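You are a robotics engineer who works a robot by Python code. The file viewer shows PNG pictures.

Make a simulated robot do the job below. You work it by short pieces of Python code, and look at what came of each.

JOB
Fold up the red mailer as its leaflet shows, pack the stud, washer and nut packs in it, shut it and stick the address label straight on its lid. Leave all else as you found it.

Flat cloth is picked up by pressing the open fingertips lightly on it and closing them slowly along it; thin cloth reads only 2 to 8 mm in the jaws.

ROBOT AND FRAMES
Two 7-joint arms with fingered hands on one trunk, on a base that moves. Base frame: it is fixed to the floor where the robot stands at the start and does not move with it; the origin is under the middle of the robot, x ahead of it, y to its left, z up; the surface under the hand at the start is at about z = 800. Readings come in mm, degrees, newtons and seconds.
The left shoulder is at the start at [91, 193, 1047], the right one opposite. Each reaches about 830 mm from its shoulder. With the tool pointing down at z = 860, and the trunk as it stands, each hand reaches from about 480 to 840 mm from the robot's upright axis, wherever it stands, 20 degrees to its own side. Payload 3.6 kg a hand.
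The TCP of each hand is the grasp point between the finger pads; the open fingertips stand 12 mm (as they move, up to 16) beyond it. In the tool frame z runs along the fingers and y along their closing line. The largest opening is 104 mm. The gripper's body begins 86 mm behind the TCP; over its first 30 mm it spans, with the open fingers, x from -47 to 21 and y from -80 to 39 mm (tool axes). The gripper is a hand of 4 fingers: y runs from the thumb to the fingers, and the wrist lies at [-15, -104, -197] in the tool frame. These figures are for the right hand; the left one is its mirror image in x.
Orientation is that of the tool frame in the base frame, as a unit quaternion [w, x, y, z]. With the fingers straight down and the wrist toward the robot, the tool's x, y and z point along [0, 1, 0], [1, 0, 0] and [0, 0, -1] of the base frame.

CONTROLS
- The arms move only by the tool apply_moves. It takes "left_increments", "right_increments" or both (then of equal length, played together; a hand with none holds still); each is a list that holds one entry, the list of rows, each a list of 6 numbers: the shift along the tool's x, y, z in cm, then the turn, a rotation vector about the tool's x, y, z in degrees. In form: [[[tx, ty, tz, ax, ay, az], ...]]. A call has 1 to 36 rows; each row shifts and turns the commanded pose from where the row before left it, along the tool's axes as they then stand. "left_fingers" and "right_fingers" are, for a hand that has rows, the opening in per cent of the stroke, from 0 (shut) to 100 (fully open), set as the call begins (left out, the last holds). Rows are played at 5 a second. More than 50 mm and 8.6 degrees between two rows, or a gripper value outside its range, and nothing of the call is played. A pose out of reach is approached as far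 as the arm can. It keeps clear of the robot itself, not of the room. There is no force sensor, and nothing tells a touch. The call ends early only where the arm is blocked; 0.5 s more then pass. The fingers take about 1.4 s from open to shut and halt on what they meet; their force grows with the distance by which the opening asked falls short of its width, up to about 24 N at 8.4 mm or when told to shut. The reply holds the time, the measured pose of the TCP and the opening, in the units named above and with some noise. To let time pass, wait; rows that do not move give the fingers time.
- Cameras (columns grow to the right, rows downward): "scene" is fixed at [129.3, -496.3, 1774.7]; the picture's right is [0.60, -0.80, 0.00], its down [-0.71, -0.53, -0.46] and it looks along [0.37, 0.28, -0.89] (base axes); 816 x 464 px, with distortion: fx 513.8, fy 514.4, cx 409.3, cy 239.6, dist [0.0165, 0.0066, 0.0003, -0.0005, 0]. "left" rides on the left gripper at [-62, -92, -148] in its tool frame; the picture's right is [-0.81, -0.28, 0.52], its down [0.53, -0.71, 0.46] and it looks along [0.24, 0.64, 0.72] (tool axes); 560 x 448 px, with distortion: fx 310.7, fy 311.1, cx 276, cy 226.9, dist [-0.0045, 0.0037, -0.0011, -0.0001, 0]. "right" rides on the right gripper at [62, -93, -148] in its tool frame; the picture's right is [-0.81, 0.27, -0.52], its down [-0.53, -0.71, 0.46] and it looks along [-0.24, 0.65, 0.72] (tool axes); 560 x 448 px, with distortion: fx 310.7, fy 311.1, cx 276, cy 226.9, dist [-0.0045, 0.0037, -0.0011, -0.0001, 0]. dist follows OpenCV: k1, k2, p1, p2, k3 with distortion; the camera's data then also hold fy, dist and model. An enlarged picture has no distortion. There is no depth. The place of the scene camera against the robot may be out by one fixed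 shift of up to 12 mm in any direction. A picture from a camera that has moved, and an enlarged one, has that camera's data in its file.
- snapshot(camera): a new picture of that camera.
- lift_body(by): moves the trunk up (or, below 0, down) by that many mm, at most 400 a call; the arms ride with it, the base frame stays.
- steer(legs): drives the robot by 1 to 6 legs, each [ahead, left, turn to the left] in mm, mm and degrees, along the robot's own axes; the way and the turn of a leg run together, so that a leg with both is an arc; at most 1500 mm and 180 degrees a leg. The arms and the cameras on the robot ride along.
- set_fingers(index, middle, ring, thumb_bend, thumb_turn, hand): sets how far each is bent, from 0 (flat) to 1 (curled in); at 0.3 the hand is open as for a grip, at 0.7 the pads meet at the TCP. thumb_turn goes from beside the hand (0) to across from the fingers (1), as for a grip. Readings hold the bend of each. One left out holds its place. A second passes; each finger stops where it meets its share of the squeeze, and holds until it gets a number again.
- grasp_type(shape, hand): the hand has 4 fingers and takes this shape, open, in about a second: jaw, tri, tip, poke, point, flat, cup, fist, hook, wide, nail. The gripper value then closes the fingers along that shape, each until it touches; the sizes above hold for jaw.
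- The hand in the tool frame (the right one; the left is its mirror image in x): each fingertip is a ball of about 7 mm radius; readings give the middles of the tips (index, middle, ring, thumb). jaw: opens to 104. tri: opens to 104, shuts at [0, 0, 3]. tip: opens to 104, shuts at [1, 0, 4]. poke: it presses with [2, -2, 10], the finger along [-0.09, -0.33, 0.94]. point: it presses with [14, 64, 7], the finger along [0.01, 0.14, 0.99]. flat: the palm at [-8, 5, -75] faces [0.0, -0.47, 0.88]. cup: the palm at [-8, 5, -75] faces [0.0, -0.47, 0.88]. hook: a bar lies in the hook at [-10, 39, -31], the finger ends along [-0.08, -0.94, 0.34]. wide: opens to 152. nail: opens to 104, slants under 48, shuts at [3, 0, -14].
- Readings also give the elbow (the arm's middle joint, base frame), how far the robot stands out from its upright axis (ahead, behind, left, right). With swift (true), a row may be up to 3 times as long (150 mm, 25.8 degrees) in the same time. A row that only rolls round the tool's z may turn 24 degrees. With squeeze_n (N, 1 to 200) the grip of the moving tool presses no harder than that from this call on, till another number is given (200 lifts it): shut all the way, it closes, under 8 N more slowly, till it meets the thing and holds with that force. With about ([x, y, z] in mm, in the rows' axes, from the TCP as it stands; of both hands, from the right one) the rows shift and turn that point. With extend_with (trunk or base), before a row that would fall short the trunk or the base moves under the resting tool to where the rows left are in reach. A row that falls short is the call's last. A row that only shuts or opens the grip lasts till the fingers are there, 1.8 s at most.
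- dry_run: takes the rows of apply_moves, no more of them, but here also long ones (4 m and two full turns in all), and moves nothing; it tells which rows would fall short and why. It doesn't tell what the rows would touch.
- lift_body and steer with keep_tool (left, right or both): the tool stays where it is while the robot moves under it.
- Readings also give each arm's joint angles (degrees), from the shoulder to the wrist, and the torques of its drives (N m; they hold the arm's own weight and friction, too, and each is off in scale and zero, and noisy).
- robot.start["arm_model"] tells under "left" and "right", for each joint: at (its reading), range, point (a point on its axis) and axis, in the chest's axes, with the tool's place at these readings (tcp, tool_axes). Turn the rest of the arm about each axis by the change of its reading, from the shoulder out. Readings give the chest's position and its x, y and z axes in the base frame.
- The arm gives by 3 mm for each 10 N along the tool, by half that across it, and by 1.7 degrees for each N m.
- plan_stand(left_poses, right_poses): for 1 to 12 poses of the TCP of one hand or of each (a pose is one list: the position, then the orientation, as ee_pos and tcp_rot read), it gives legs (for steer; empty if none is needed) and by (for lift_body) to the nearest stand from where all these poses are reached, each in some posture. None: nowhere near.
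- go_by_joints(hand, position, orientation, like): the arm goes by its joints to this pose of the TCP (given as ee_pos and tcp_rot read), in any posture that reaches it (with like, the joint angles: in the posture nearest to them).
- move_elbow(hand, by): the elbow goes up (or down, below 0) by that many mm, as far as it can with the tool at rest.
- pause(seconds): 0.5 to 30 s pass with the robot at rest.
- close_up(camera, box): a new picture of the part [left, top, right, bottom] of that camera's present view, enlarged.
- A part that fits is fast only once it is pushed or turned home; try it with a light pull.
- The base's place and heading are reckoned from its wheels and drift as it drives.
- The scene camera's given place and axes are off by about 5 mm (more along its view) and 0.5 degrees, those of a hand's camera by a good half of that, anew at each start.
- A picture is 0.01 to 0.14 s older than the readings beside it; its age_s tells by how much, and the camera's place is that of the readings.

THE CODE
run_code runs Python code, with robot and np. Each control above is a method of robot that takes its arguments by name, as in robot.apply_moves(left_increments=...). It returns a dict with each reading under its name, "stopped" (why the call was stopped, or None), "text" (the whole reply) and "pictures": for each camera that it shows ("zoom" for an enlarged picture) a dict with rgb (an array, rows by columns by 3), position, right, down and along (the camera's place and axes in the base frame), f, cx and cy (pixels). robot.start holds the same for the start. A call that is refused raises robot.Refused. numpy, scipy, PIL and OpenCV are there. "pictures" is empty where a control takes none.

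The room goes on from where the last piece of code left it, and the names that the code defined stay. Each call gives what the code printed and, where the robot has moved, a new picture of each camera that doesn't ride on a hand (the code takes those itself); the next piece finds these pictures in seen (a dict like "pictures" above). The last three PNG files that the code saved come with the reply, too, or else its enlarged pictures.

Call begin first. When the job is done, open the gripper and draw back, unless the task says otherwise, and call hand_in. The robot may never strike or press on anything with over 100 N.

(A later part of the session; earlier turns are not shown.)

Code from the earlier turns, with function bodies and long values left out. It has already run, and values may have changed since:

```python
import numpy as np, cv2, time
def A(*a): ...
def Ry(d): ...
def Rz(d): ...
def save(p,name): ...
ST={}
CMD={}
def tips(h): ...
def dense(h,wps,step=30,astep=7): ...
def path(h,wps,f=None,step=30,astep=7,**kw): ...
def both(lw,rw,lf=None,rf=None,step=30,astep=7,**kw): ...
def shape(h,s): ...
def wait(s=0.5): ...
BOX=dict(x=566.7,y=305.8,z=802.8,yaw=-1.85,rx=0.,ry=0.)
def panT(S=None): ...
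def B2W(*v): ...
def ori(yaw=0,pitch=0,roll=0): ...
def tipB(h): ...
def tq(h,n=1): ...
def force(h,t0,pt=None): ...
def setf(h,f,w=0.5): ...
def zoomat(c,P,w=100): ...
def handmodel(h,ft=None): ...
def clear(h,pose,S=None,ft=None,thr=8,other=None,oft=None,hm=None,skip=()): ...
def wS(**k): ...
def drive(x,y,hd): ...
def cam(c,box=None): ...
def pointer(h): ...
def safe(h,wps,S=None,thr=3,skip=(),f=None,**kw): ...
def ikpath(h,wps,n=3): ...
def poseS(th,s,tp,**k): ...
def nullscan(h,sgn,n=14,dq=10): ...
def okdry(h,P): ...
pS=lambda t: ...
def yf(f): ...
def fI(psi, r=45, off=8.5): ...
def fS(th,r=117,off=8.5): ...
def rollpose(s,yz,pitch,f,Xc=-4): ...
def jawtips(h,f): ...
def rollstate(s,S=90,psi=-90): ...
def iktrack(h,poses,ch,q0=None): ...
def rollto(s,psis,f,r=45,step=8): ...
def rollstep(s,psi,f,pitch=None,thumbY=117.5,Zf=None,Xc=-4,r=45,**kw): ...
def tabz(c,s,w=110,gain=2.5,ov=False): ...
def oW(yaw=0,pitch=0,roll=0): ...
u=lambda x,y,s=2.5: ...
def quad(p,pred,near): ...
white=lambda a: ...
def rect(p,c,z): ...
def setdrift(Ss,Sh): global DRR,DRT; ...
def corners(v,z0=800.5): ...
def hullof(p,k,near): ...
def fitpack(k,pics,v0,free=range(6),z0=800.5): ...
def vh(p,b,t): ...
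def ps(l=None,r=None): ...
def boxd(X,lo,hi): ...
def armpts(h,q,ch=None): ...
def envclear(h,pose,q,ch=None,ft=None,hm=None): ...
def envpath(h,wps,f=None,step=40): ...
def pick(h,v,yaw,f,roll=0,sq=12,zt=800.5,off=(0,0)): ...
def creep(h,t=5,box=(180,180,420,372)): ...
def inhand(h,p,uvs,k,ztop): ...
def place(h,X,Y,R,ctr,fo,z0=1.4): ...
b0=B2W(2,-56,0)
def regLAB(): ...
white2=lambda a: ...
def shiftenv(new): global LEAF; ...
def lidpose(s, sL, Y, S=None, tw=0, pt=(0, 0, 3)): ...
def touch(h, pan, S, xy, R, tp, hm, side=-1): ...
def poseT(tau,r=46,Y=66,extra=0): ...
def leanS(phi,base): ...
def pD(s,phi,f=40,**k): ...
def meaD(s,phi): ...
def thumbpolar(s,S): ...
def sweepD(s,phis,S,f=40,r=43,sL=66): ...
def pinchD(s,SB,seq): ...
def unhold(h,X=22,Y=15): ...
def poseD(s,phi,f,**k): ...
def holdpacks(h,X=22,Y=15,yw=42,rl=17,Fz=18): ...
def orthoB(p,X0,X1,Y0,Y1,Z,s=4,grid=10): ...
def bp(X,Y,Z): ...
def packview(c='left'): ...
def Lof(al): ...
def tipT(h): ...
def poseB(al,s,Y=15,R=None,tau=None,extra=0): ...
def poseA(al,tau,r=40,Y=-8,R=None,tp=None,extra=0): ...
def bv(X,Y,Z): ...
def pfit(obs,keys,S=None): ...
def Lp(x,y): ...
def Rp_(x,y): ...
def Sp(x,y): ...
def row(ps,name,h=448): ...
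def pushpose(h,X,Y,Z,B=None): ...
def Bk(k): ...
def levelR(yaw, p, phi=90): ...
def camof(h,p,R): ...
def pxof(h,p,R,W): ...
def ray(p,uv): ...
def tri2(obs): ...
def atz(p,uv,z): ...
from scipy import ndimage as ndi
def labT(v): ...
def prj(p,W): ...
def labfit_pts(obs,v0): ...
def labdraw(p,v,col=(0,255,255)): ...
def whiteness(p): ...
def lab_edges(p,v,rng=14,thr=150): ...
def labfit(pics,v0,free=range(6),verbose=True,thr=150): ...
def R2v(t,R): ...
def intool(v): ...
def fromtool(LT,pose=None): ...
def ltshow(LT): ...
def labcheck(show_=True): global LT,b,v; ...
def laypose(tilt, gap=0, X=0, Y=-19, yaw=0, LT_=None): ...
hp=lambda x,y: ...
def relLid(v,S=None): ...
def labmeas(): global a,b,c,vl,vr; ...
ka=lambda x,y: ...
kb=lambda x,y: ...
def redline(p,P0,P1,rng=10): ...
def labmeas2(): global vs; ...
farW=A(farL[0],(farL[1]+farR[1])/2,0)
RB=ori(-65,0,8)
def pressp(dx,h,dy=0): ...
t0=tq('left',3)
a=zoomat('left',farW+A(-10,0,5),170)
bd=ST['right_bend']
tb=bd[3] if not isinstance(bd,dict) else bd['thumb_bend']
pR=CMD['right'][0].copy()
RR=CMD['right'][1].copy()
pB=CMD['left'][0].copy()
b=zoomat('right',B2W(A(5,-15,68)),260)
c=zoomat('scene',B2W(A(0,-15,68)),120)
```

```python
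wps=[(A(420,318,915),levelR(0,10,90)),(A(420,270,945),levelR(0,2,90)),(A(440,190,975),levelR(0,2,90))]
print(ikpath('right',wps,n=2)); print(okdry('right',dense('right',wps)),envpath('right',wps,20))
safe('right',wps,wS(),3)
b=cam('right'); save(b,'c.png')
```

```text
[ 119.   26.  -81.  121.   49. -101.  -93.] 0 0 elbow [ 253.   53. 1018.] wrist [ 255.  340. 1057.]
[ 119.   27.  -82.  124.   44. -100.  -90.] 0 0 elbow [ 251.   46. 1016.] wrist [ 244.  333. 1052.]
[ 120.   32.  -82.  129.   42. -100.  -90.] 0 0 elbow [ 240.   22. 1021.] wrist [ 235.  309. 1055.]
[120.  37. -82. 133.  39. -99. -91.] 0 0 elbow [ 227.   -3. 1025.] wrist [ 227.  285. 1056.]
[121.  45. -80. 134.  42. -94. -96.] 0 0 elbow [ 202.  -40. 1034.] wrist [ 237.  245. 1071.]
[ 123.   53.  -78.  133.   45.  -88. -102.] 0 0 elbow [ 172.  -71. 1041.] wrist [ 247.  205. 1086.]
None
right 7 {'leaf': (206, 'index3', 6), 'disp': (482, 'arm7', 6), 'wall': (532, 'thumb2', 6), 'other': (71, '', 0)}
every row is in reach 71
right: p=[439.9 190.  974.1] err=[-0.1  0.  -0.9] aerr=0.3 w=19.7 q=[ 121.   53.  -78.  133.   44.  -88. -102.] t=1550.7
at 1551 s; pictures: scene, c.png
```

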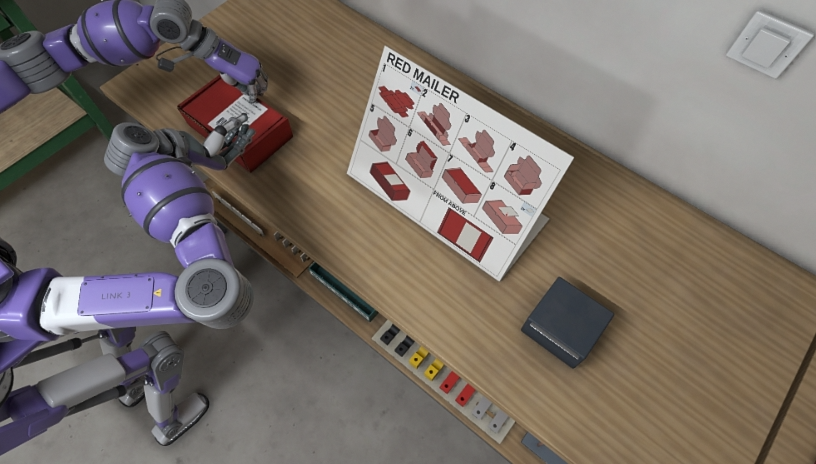

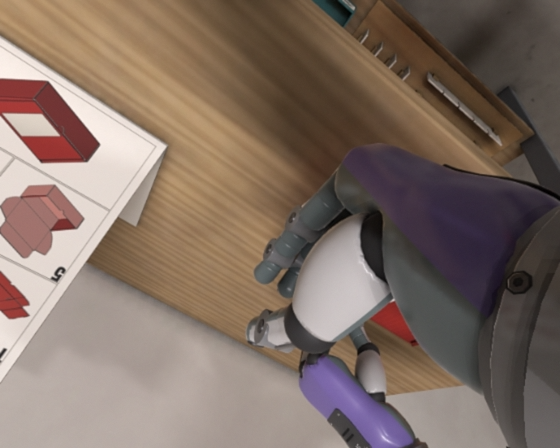

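```python
wps=[(A(450,150,975),levelR(3,5,60)),(A(440,130,970),levelR(3,25,20)),(A(425,125,975),levelR(3,60,5)),(A(420,135,985),oW(60,0,0))]
ikpath('right',wps,n=2); print(okdry('right',dense('right',wps)),envpath('right',wps,20))
safe('right',wps,wS(),3)
pB=CMD['left'][0].copy()
path('left',[(pB+A(0,0,8),RB),(pB+A(0,20,50),RB),(A(500,450,985),ori(-60,0,0)),(A(435,495,990),oW(-57,0,0))],step=15)
wait(0.5)
def labfinal():
    global a,b,c,vfl,vfr
    v0=R2v(B2W(A(1,-19,63.5)),Rz(BOX['yaw'])@Ry(-2.8))
    a=zoomat('left',B2W(A(-8,10,45)),270); b=zoomat('right',B2W(A(-8,-10,45)),270)
    out=[]
    for p in (a,b):
        vv=labfit([p],v0,thr=70); C,ang=relLid(vv); out.append(vv)
        t,Rl=panT(wS())['L']; t_,R_=labT(vv); e=redline(p,t+Rl@A(131,-92,-1),t+Rl@A(131,92,-1),rng=16); f_=t_+R_@A(57.2,0,0)
        print('   gap to back edge',round(e[0]-np.tan(np.radians(e[1]))*(f_[1]-345)-f_[0],1),'yaw diff',round(vv[5]-e[1],2),e[2])
    vfl,vfr=out
    row([labdraw(a,vfl),labdraw(b,vfr)],'c.png',h=672)
labfinal()
```

```text
[ 117.   63.  -72.  132.   52.  -73. -101.] 0 0 elbow [ 131. -102. 1035.] wrist [ 255.  153. 1092.]
[ 113.   71.  -68.  129.   62.  -57. -102.] 0 0 elbow [  91. -124. 1033.] wrist [ 264.  101. 1090.]
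[112.  74. -65. 124.  78. -50. -96.] 0 0 elbow [  75. -131. 1036.] wrist [ 276.   67. 1100.]
[110.  77. -63. 119.  96. -44. -94.] 0 0 elbow [  58. -137. 1037.] wrist [ 287.   29. 1099.]
[115.  71. -62. 111. 104. -60. -82.] 0 0 elbow [  88. -125. 1041.] wrist [ 316.   27. 1135.]
[119.  65. -62. 100. 111. -73. -72.] 0 0 elbow [ 118. -110. 1047.] wrist [ 353.   18. 1158.]
[124.  62. -65.  97. 108. -76. -47.] 0 0 elbow [ 134. -100. 1057.] wrist [ 365.   31. 1172.]
[127.  59. -68.  92. 107. -80. -23.] 0 0 elbow [ 148.  -90. 1066.] wrist [ 381.   37. 1182.]
right 18 {'leaf': (182, 'thumb2', 8), 'disp': (481, 'arm7', 0), 'wall': (506, 'ring1', 17), 'other': (113, '', 0)}
every row is in reach 113
right: p=[419.9 134.4 985.9] err=[-0.1 -0.6  0.9] aerr=0.2 w=19.7 q=[128.  59. -69.  92. 108. -79. -23.] t=1556.1
left: p=[437.2 495.8 991. ] err=[2.2 0.8 1. ] aerr=0.4 w=0.0 q=[122.  45. -58.  92.  95. -83. -10.] t=1560.6
lab [493.91 324.53 866.39  -0.33  -1.9    1.22] n [[30, 30, 30, 30]] med 0.14
rel lid: far edge mid [ 58.1 -20.1  -0.2] far corners z [ 0.  -0.4] far-edge yaw 0.43 angles [-0.3  0.9  0.4] centre [  0.9 -20.5   0.6]
   gap to back edge 7.0 yaw diff 0.42 15
lab [491.95 325.19 868.18  -0.11  -2.04   1.46] n [[30, 30, 30, 30]] med 0.08
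rel lid: far edge mid [ 56.3 -19.1   1.8] far corners z [1.9 1.8] far-edge yaw 0.66 angles [-0.1  0.7  0.7] centre [ -0.9 -19.8   2.5]
   gap to back edge 9.0 yaw diff 0.62 27
at 1561 s; pictures: scene, c.png
```

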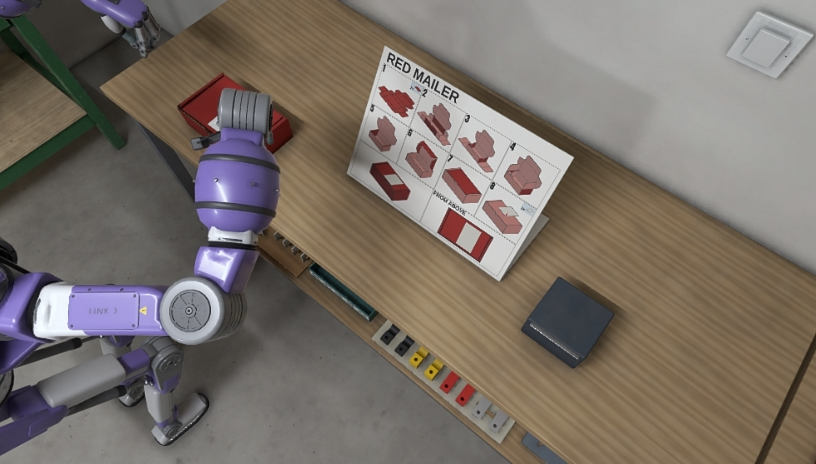

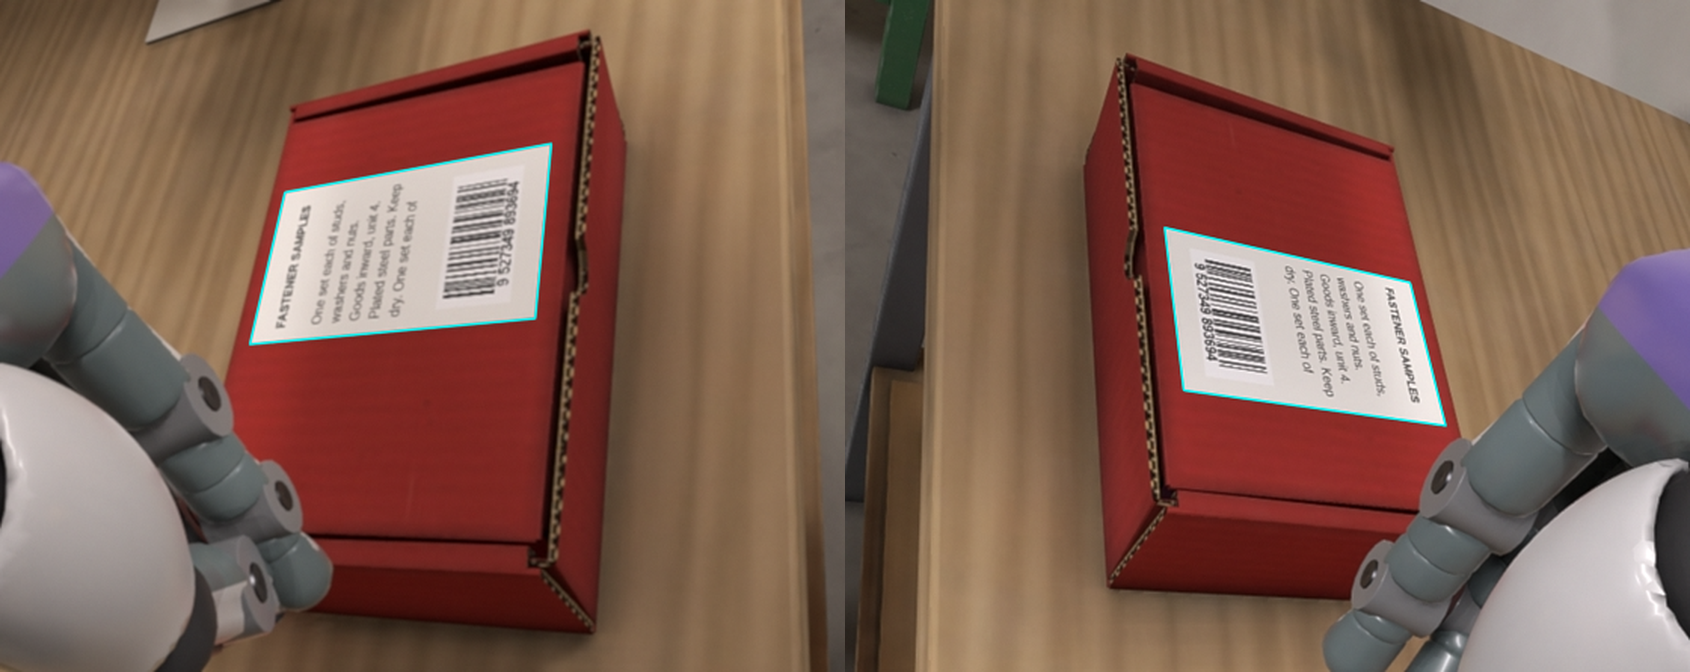

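```python
RB=ori(-65,0,0); tL=tipT('left'); tw=tL@RB.T; print(np.round(tw,1))
mid=(tw[0]+tw[1])/2; low=min(tw[0][2],tw[1][2])
def lidz(X): return BOX['z']+66.2-(66.4-X)*np.tan(np.radians(2.2))+0.3
def pp(X,Y,h):
    W=B2W(A(X,Y,0)); return (A(W[0]-mid[0],W[1]-mid[1],lidz(X)+7-low+h),RB)
def pressat(X,Y,Fmax=8,dwell=1.0):
    path('left',[pp(X,Y,12),pp(X,Y,4)],step=10,quiet=True); t0=tq('left',3)
    for h in (0,-2,-4,-5.5,-7,-8.5,-10):
        path('left',[pp(X,Y,h)],step=3,quiet=True); F_=force('left',t0)
        if F_[2]>Fmax: break
    wait(dwell); print((X,Y),'h',h,'F',np.round(F_,1),'tips',np.round(tipB('left')[:2],1).tolist())
    path('left',[pp(X,Y,3),pp(X,Y,12)],step=5,quiet=True)
wps=[(A(470,420,975),RB),pp(0,-20,40)]
print(envpath('left',wps,0)); safe('left',wps,wS(),3)
pressat(0,-20)
b=zoomat('right',B2W(A(-8,-10,55)),230); row([b],'c.png',h=560)
```

```text
[[-5.9 -3.1 -3.4]
 [11.6  3.2 -3.3]
 [24.8  8.6 -0.2]
 [ 3.1 -1.1 -0.3]]
left 6 {'leaf': (245, 'middle1', 5), 'disp': (770, 'middle1', 5), 'wall': (437, 'palm', 5), 'other': (124, '', 5)}
124
left: p=[490.1 327.  918.1] err=[-0.16  2.03  1.15] aerr=0.2 w=0.0 q=[120.  18. -66.  72.  86. -73. -14.] t=1562.9
(0, -20) h -5.5 F [-1.9  0.6  8.1] tips [[-8.1, -21.9, 71.1], [9.5, -15.9, 71.3]]
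at 1569 s; pictures: scene, c.png
```

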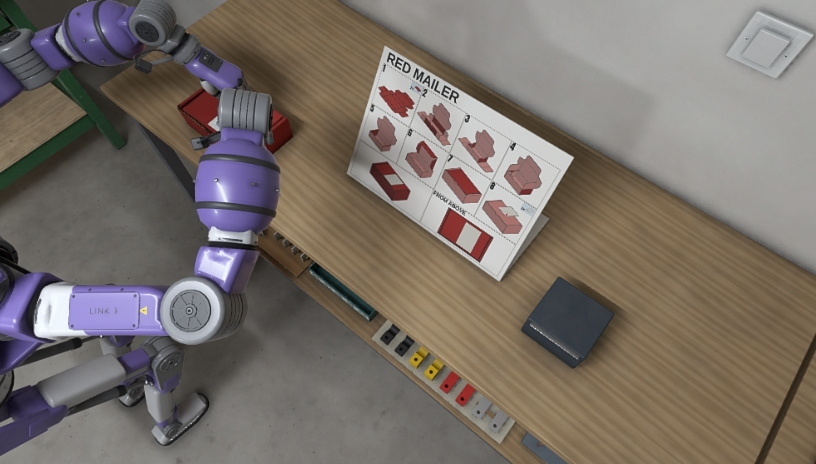

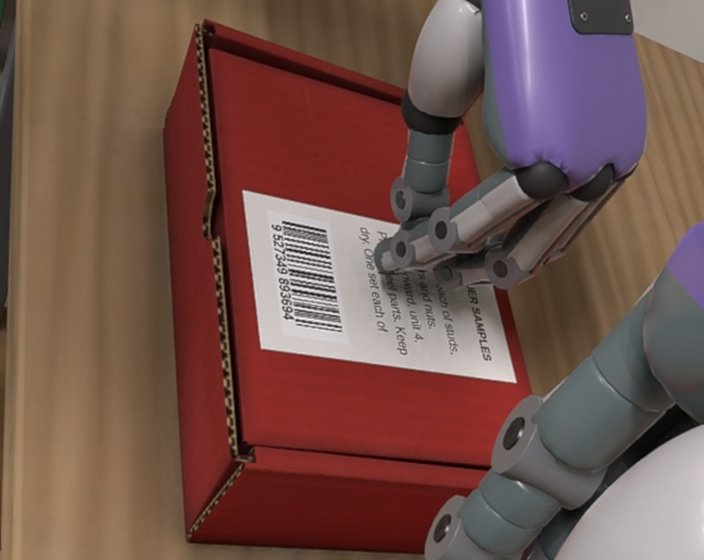

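```python
for X,Y in [(38,-20),(38,-44),(0,-46),(-38,-44),(-38,-20),(-38,4),(0,6),(38,4)]:
    pressat(X,Y,Fmax=8,dwell=0.7)
pressat(0,-20,Fmax=12,dwell=2.0)
path('left',[pp(0,0,50),(A(470,430,980),ori(-60,0,0)),(A(435,495,990),oW(-57,0,0))],step=20); wait(0.5)
labfinal()
```

```text
(38, -20) h -7 F [-2.3  1.3  9.1] tips [[30.3, -21.7, 73.3], [47.9, -15.8, 73.5]]
(38, -44) h -7 F [-0.6  2.   9.7] tips [[30.3, -46.3, 71.4], [48.0, -40.4, 71.7]]
(0, -46) h -5.5 F [-0.   1.1  8.1] tips [[-8.1, -48.9, 72.0], [9.5, -42.9, 72.2]]
(-38, -44) h -7 F [-0.7  1.5  9.9] tips [[-47.0, -45.8, 70.5], [-29.3, -39.8, 70.8]]
(-38, -20) h -7 F [ 0.9 -0.1 11.2] tips [[-45.4, -22.2, 68.0], [-27.8, -16.2, 68.3]]
(-38, 4) h -5.5 F [-0.8  1.7  8. ] tips [[-45.7, 2.9, 69.5], [-28.1, 8.9, 69.7]]
(0, 6) h -7 F [-0.7  2.1  9.4] tips [[-8.5, 3.7, 70.5], [9.2, 9.7, 70.8]]
(38, 4) h -5.5 F [-0.1  1.6  8.1] tips [[29.8, 3.0, 73.0], [47.4, 9.0, 73.2]]
(0, -20) h -8.5 F [-1.7  1.  13.3] tips [[-7.9, -22.1, 70.6], [9.6, -15.6, 72.0]]
left: p=[434.8 495.6 990.4] err=[-0.2  0.6  0.4] aerr=0.3 w=0.0 q=[121.  45. -58.  92.  95. -83. -10.] t=1630.8
lab [492.64 325.61 867.11  -0.32  -1.89   1.32] n [[30, 30, 30, 30]] med 0.13
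rel lid: far edge mid [ 56.9 -18.9   0.6] far corners z [0.8 0.4] far-edge yaw 0.53 angles [-0.3  0.9  0.5] centre [ -0.3 -19.4   1.4]
   gap to back edge 7.7 yaw diff 0.48 15
lab [492.14 325.48 867.88  -0.11  -2.15   1.45] n [[30, 30, 30, 30]] med 0.11
rel lid: far edge mid [ 56.4 -18.9   1.6] far corners z [1.7 1.6] far-edge yaw 0.65 angles [-0.1  0.6  0.6] centre [ -0.8 -19.5   2.2]
   gap to back edge 9.0 yaw diff 0.54 27
at 1631 s; pictures: scene, c.png
```

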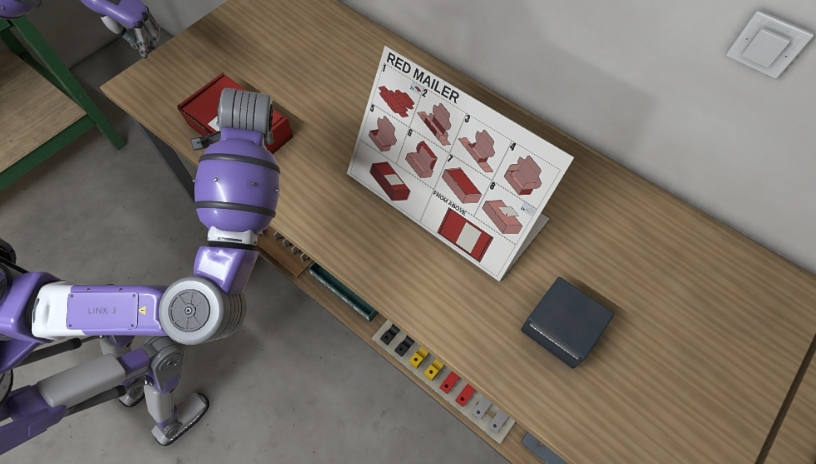

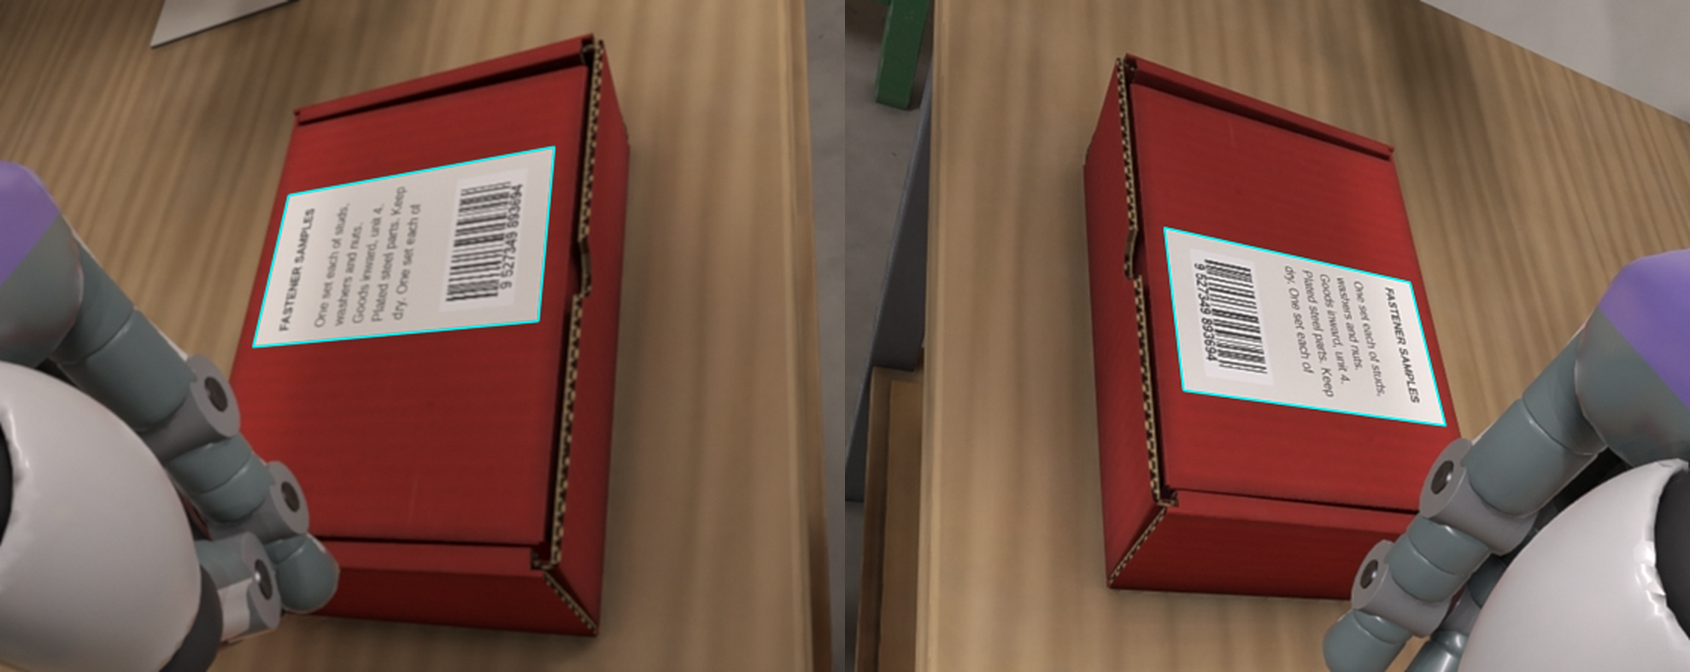

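```python
pointer('left'); wait(1.5)
tL=tipT('left'); print(np.round(tL,1)); hmL=handmodel('left')
RT=ori(-50,-18,0)
def tp_(X,Y,h):
    W=B2W(A(X,Y,0)); return (A(W[0],W[1],lidz(X)+7+h)-RT@tL[0],RT)
print(clear('left',tp_(0,-20,-2),wS(),thr=14,hm=hmL))
wps=[tp_(-15,60,85),tp_(0,-20,30),tp_(0,-20,5)]
print(okdry('left',dense('left',wps)),envpath('left',wps))
```

```text
left [[-12.0, 95.1, -22.2], [8.8, -8.1, -57.3], [24.1, -13.4, -60.2], [-106.9, -46.4, -90.4]]
[[ -11.9   95.5  -22.9]
 [   8.5   -6.9  -57. ]
 [  24.6   -9.4  -61.5]
 [-106.9  -46.4  -90.4]]
{'F:middle3': 9.9, 'F:middle2': 11.2, 'eFl:ring3': 8.6, 'eFl:ring2': 8.0, 'Sl:ring3': 11.0, 'Sl:ring2': 10.6, 'Pl:ring3': 3.9, 'Pl:ring2': 4.7, 'Il:ring3': 3.9, 'Il:ring2': 3.5, 'L:middle1': -8.3, 'L:index2': 10.1, 'L:middle3': -8.2, 'L:middle2': -4.3, 'L:index3': -1.2, 'L:ring2': -8.6, 'L:ring1': -8.2, 'L:ring3': -7.6, 'Dl:ring2': -0.4, 'Dl:ring3': 0.6, 'Dl:middle2': 13.9, 'T:middle3': 5.7, 'T:middle2': 5.7}
left 7 {'leaf': (267, 'index3', 6), 'disp': (797, 'index3', 5), 'wall': (482, 'index3', 5), 'other': (189, '', 5)}
every row is in reach 189
at 1645 s; pictures: scene
```

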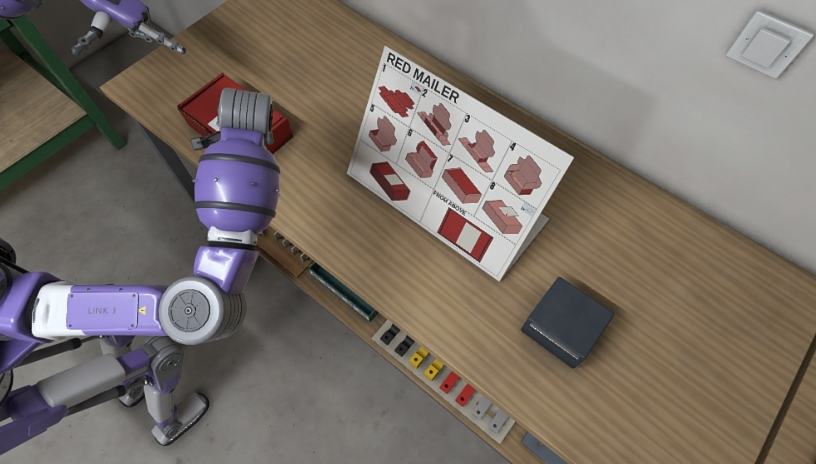

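```python
RT=ori(-55,0,0)
cl=clear('left',tp_(0,-20,-2),wS(),thr=14,hm=hmL); print(cl)
wps=[tp_(-5,50,95),tp_(0,-20,30),tp_(0,-20,5)]
print(okdry('left',dense('left',wps)),envpath('left',wps))
assert all(v>6 for k_,v in cl.items() if 'index' not in k_)
safe('left',wps,wS(),2,skip=('L:index3',)); wait(0.5)
print(tipB('left')[0])
b0=zoomat('right',B2W(A(-8,-10,55)),230); row([b0],'c.png',h=560)
```

```text
{'L:middle1': 5.7, 'L:index2': 12.2, 'L:middle2': 6.7, 'L:index3': -1.2, 'L:ring2': 9.1, 'L:ring1': 8.1}
left 6 {'leaf': (267, 'index3', 5), 'disp': (797, 'index3', 4), 'wall': (479, 'palm', 4), 'other': (186, '', 4)}
every row is in reach 186
Traceback (most recent call last):
  File "code257", line 5, in <module>
    assert all(v>6 for k_,v in cl.items() if 'index' not in k_)
           ~~~^^^^^^^^^^^^^^^^^^^^^^^^^^^^^^^^^^^^^^^^^^^^^^^^^
AssertionError
at 1645 s; pictures: scene
```

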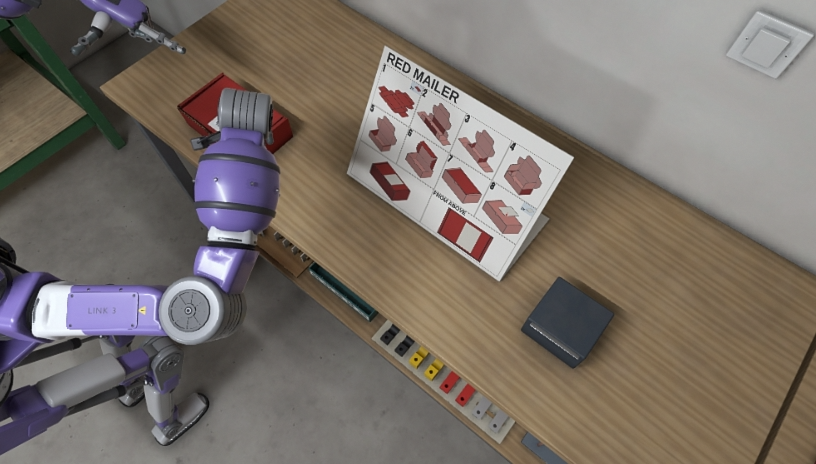

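```python
RT=ori(-55,6,0)
cl=clear('left',tp_(0,-20,-3),wS(),thr=14,hm=hmL); print(cl)
wps=[tp_(-5,50,95),tp_(0,-20,30),tp_(0,-20,5)]
safe('left',wps,wS(),2,skip=('L:index3',)); wait(0.5)
b0=zoomat('right',B2W(A(-8,-10,55)),200); box_=None
def rsnap(): return cam('right',[150,80,370,256])
s0=rsnap(); t0=tq('left',3)
for h in (0,-2,-3.5,-5):
    path('left',[tp_(0,-20,h)],step=3,quiet=True); F_=force('left',t0); print(h,np.round(F_,1),np.round(tipB('left')[0],1))
    if F_[2]>2.2: break
s1=rsnap()
dv=bv(*(Rz(-55)@A(0,1,0)))
P=tp_(0,-20,h)
for d in (3,6):
    path('left',[(P[0]+dv*d,RT)],step=1.5,quiet=True); print(d,np.round(force('left',t0),1),np.round(tipB('left')[0],1))
s2=rsnap()
path('left',[(P[0]+dv*6+A(0,0,10),RT),(P[0]+dv*6+A(0,0,40),RT)],step=8)
s3=rsnap()
df=np.clip(128+3*(s3['rgb'].astype(float)-s0['rgb'].astype(float)),0,255)
row([s1,s2,df],'c.png')
```

```text
{'L:middle1': 12.5, 'L:middle2': 13.5, 'L:index2': 11.7, 'L:index3': -2.2}
left: p=[446.5 412.1 866.1] err=[0.73 1.16 0.34] aerr=0.2 w=168.3 q=[114.  34. -68.  93.  80. -74.   1.] t=1646.7
0 [ 0.2 -0.4 -0.1] [  0.9 -19.4  71.5]
-2 [-0.5  0.4  1.2] [  1.1 -18.4  70. ]
-3.5 [0.1 0.1 1.8] [  1.6 -18.9  69.9]
-5 [-0.2 -0.2  2.1] [  1.8 -18.7  69.4]
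3 [-0.9 -0.3  3.2] [  2.5 -18.1  69.2]
6 [-0.4 -0.8  2.5] [  4.6 -17.8  68.7]
left: p=[451.7 415.4 896.2] err=[1.06 0.95 0.44] aerr=0.2 w=168.6 q=[117.  33. -67.  90.  83. -77.  -0.] t=1653.8
at 1654 s; pictures: scene, c.png
```

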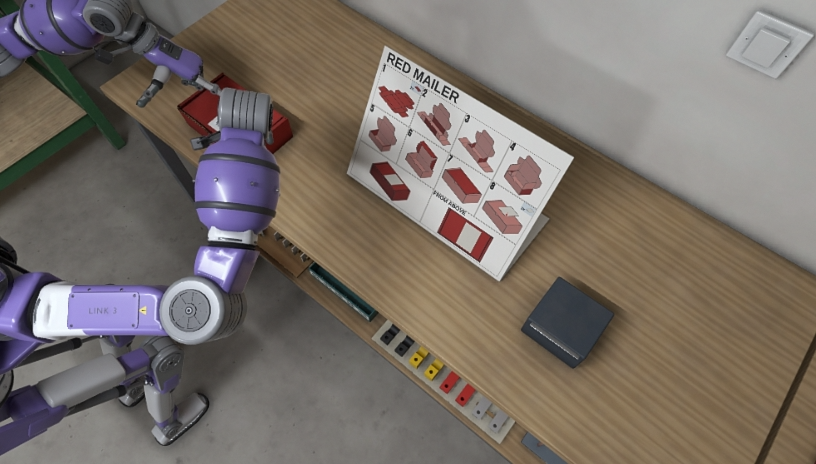

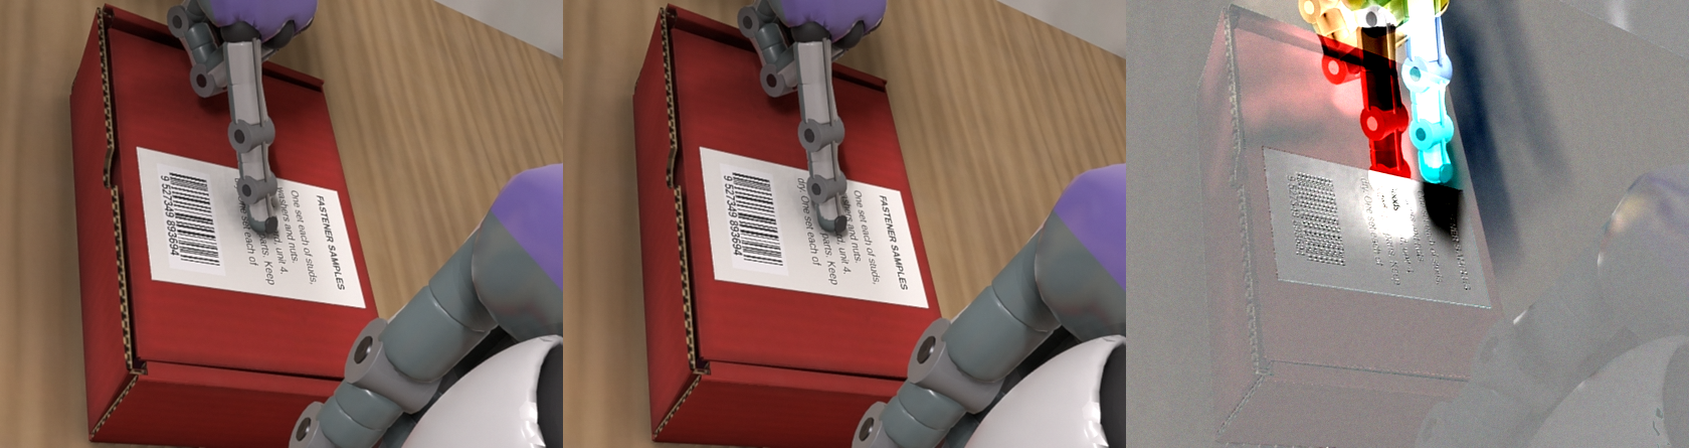

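```python
path('left',[tp_(10,-15,5)],step=8,quiet=True); t0=tq('left',3)
P=tp_(10,-15,-5); path('left',[P],step=3,quiet=True); print(np.round(force('left',t0),1),np.round(tipB('left')[0],1))
for d in (-6,-12,-18):
    path('left',[(P[0]+dv*d,RT)],step=1.5,quiet=True); print(d,np.round(force('left',t0),1),np.round(tipB('left')[0],1))
s2=rsnap()
path('left',[(P[0]-dv*17+A(0,0,10),RT),(P[0]-dv*10+A(0,30,70),RT)],step=8)
s3=rsnap()
df=np.clip(128+3*(s3['rgb'].astype(float)-s0['rgb'].astype(float)),0,255)
row([s2,s3,df],'c.png')
```

```text
[0.1 0.1 2.1] [ 12.6 -14.7  69.9]
-6 [0.4 0.4 2.8] [  7.7 -16.2  68.9]
-12 [0.2 1.1 2.7] [  2.5 -20.2  68.7]
-18 [0.4 0.7 1.6] [ -1.8 -23.1  69.2]
left: p=[449.4 441.7 927.2] err=[1.81 1.47 1.06] aerr=0.3 w=168.6 q=[119.  36. -65.  91.  86. -80.  -2.] t=1663.5
at 1663 s; pictures: scene, c.png
```

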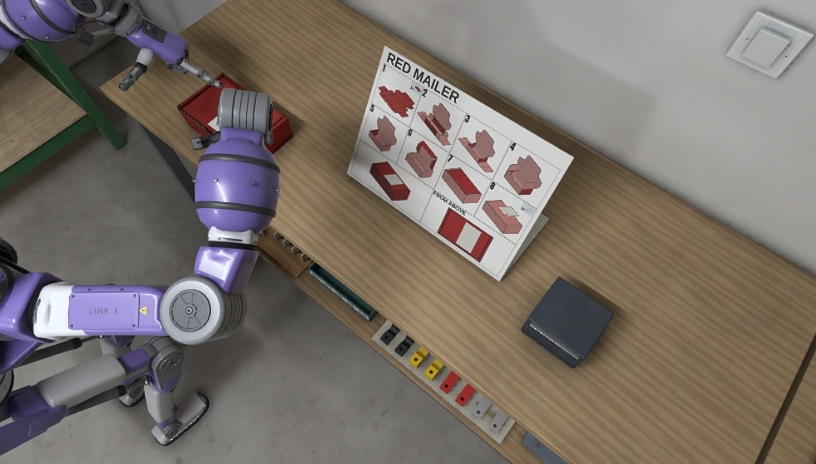

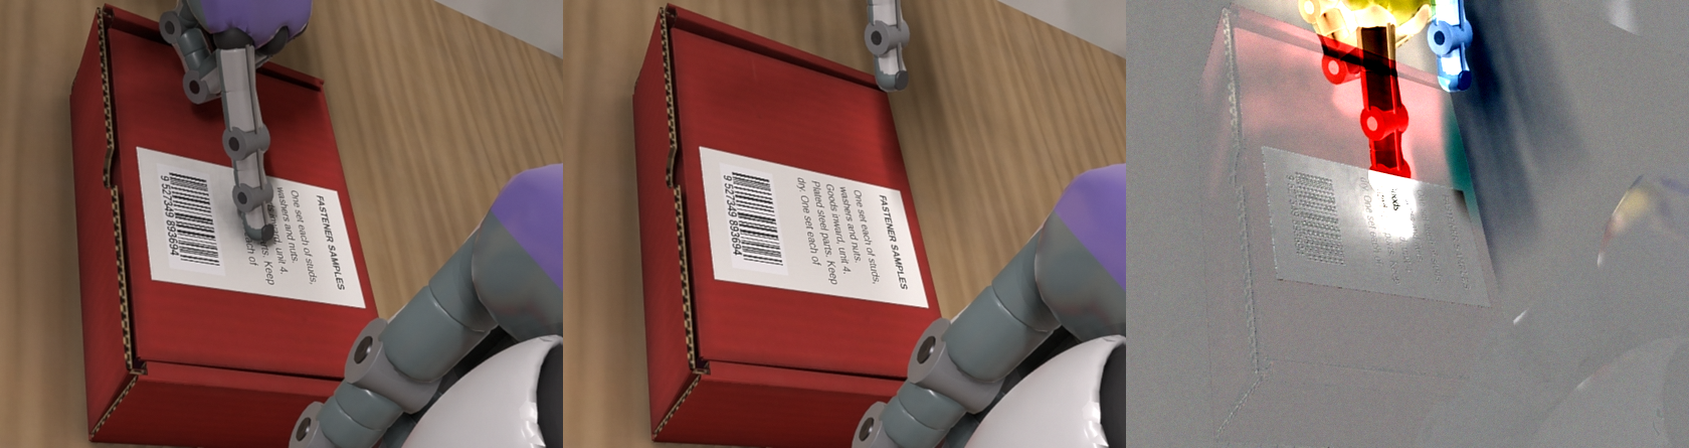

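```python
path('left',[(A(435,495,990),oW(-57,0,0))])
shape('left','jaw'); wait(1.5); setf('left',0); wait(1.5)
tL=tipT('left'); print(np.round(tL,1))
RB=ori(-65,0,0); tw=tL@RB.T; mid=(tw[0]+tw[1])/2; low=tw[:,2].min()
safe('left',[(A(470,420,975),RB),pp(0,-20,40)],wS(),3)
for Y in (-20,-45,5):
    path('left',[pp(-40,Y,12),pp(-40,Y,4)],step=10,quiet=True); t0=tq('left',3)
    path('left',[pp(-40,Y,-2),pp(-40,Y,-5)],step=3,quiet=True); f0=force('left',t0)
    path('left',[pp(0,Y,-5)],step=5,quiet=True); f1=force('left',t0)
    path('left',[pp(40,Y,-5)],step=5,quiet=True); f2=force('left',t0)
    print(Y,np.round(f0,1),np.round(f1,1),np.round(f2,1))
    path('left',[pp(40,Y,3),pp(40,Y,12)],step=5,quiet=True)
def pressfirm(X,Y,Fmax):
    path('left',[pp(X,Y,12),pp(X,Y,4)],step=10,quiet=True); t0=tq('left',3)
    for h in (-2,-5,-7,-9,-10.5,-12):
        path('left',[pp(X,Y,h)],step=3,quiet=True); F_=force('left',t0)
        if F_[2]>Fmax: break
    wait(1.5); print(h,np.round(F_,1)); path('left',[pp(X,Y,3),pp(X,Y,12)],step=5,quiet=True)
pressfirm(0,-20,16)
path('left',[pp(0,0,50),(A(470,430,980),ori(-60,0,0)),(A(435,495,990),oW(-57,0,0))],step=20); wait(0.5)
labfinal()
```

```text
left: p=[436.5 496.7 991.2] err=[1.5 1.7 1.2] aerr=0.2 w=168.5 q=[121.  45. -58.  92.  95. -83. -10.] t=1664.6
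[[-7.4  4.   4.2]
 [10.9  1.3  2.8]
 [28.6  3.3 -0.4]
 [ 0.7  0.2  1.2]]
left: p=[491.9 327.8 919. ] err=[1.55 1.17 1.25] aerr=0.2 w=0.1 q=[119.  18. -66.  71.  87. -73. -15.] t=1675.6
-20 [ 0.6 -0.4  7.1] [-1.5 -0.   4.1] [-1.4 -0.3  3.7]
-45 [-1.1  0.   5.7] [-0.9 -0.4  2.5] [-0.  -0.4  1. ]
5 [-0.1 -0.1  4.7] [-1.1 -0.3  2.9] [-0.4 -0.5  1.4]
-12 [-2.7  1.8 13.9]
left: p=[435.  493.7 993.1] err=[ 0.  -1.3  3.1] aerr=0.1 w=0.1 q=[123.  45. -59.  92.  95. -83. -10.] t=1715.0
lab [494.18 324.81 865.93  -0.34  -2.01   1.16] n [[30, 30, 30, 30]] med 0.13
rel lid: far edge mid [ 58.4 -19.8  -0.6] far corners z [-0.4 -0.8] far-edge yaw 0.37 angles [-0.3  0.7  0.4] centre [  1.2 -20.2   0.2]
   gap to back edge 6.8 yaw diff 0.38 15
lab [492.38 325.4  867.82  -0.08  -2.19   1.42] n [[30, 30, 30, 30]] med 0.02
rel lid: far edge mid [ 56.7 -19.    1.6] far corners z [1.6 1.5] far-edge yaw 0.62 angles [-0.   0.6  0.6] centre [ -0.5 -19.6   2.1]
   gap to back edge 8.9 yaw diff 0.51 27
at 1715 s; pictures: scene, c.png
```

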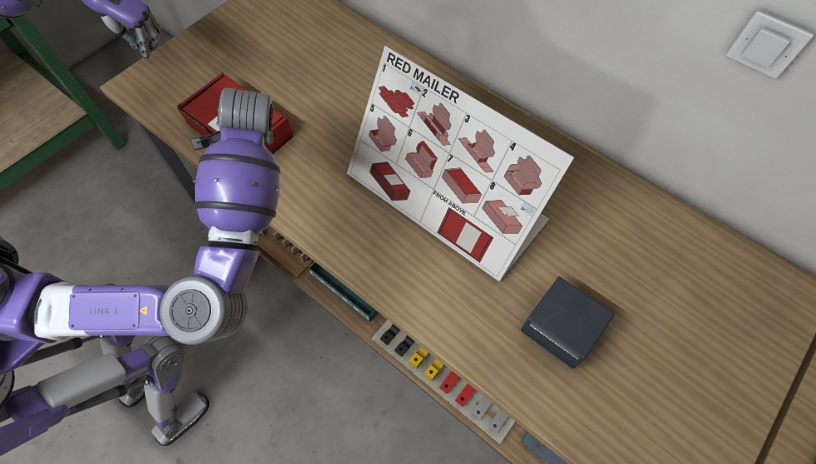

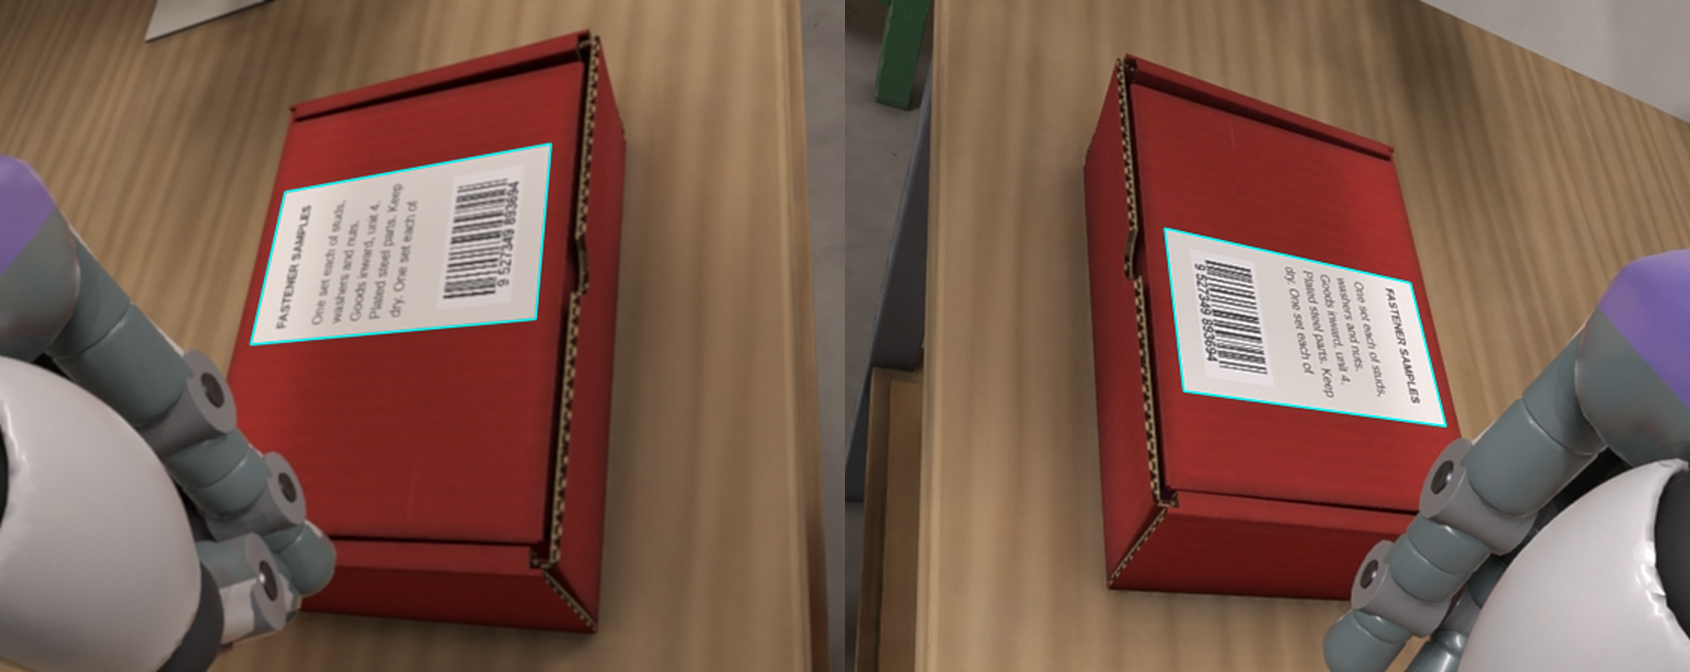

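```python
both([(A(400,520,1030),oW(-45,0,0))],[(A(400,130,1030),oW(45,0,0))])
robot.apply_moves(left_increments=[[[0]*6]*3],right_increments=[[[0]*6]*3],left_fingers=100,right_fingers=100,squeeze_n=200); wait(1.5)
print(ST['left_grip_width'],ST['right_grip_width'])
drive(-330,330,0)
c0=cam('scene',[165,60,305,180]); wait(20); c1=cam('scene',[165,60,305,180])
print('change in 20 s',np.abs(ndi.gaussian_filter(c0['rgb'].astype(float)-c1['rgb'].astype(float),(2,2,0))).max().round(1))
save(c1,'d.png')
s_now=robot.snapshot(camera='scene')['pictures']['scene']; s_0=robot.start['pictures']['scene']
row([s_0,s_now],'c.png',h=464)
```

```text
left: p=[ 401.7  520.1 1032.8] err=[1.7 0.1 2.8] aerr=0.4 w=0.1 q=[126.  52. -57. 102.  94. -86.   6.] t=1716.5
right: p=[ 399.8  128.7 1029.6] err=[-0.2 -1.3 -0.4] aerr=0.4 w=19.7 q=[134.  62. -68. 100. 102. -81.  -3.] t=1716.5
98.0 101.5
drive None [] [-331.8, 329.8, 0.5] [609.0, 288.0, 498.0, 528.0]
change in 20 s 15.4
at 1747 s; pictures: scene, d.png, c.png
```

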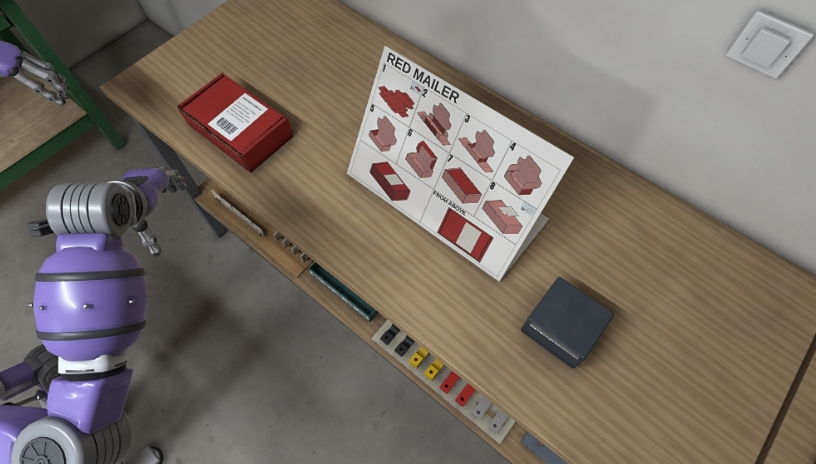

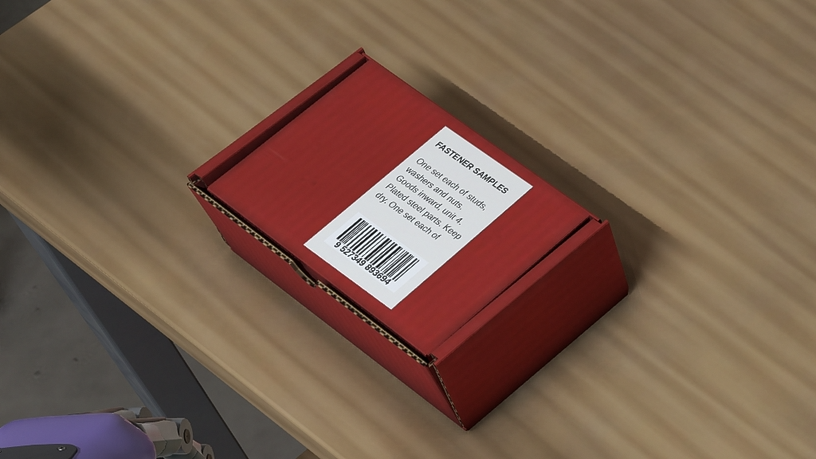

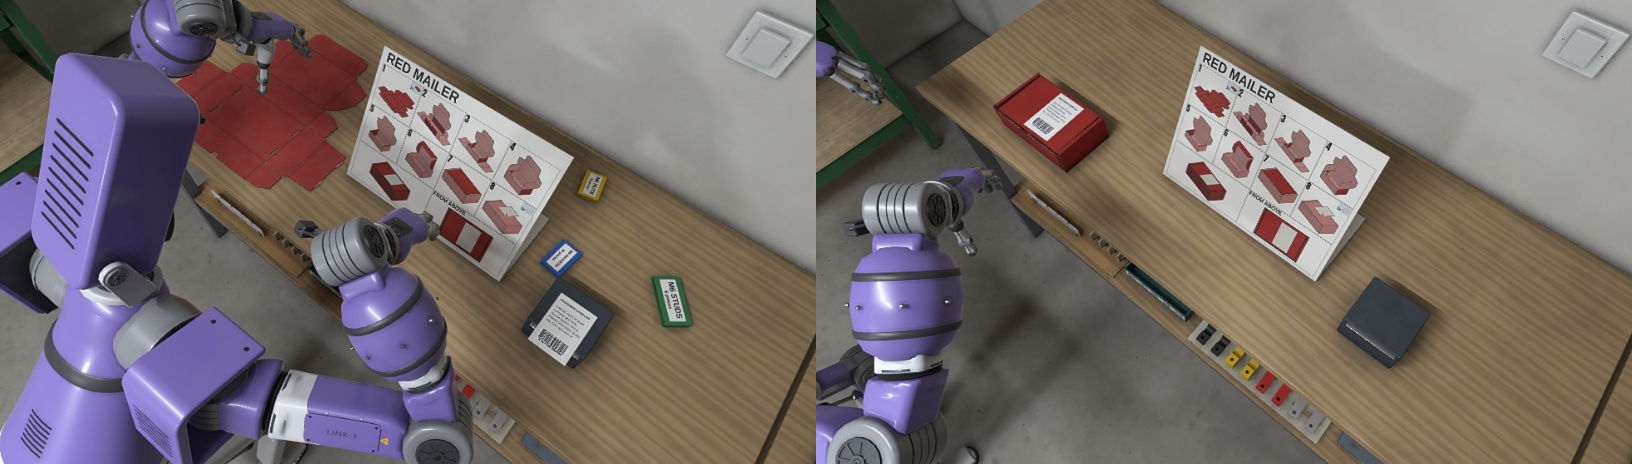

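```python
d=ndi.gaussian_filter(c1['rgb'].astype(float)-c0['rgb'].astype(float),(1.5,1.5,0))
m=np.abs(d).max(2); print(np.unravel_index(m.argmax(),m.shape),m.max().round(1),'on box',m[40:400,190:640].max().round(1))
row([np.clip(128+6*d,0,255)],'c.png',h=459)
```

```text
(np.int64(445), np.int64(75)) 19.9 on box 1.8
at 1747 s; pictures: c.png
```

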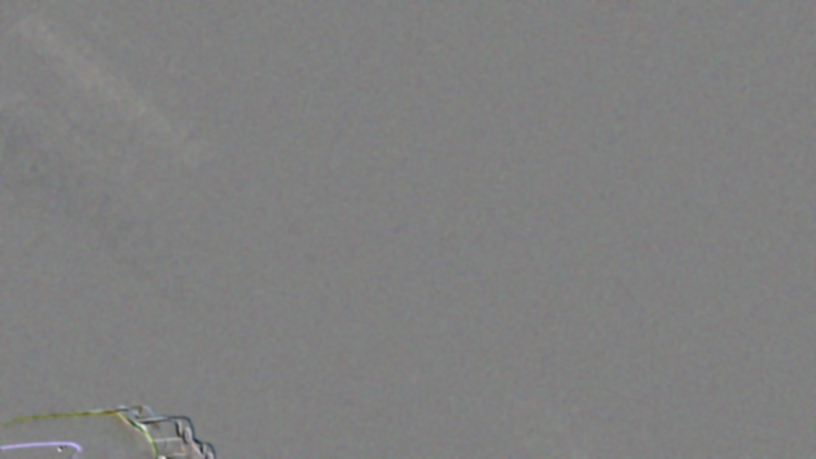

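Request:
hand_in()

```text
Handed in.
```

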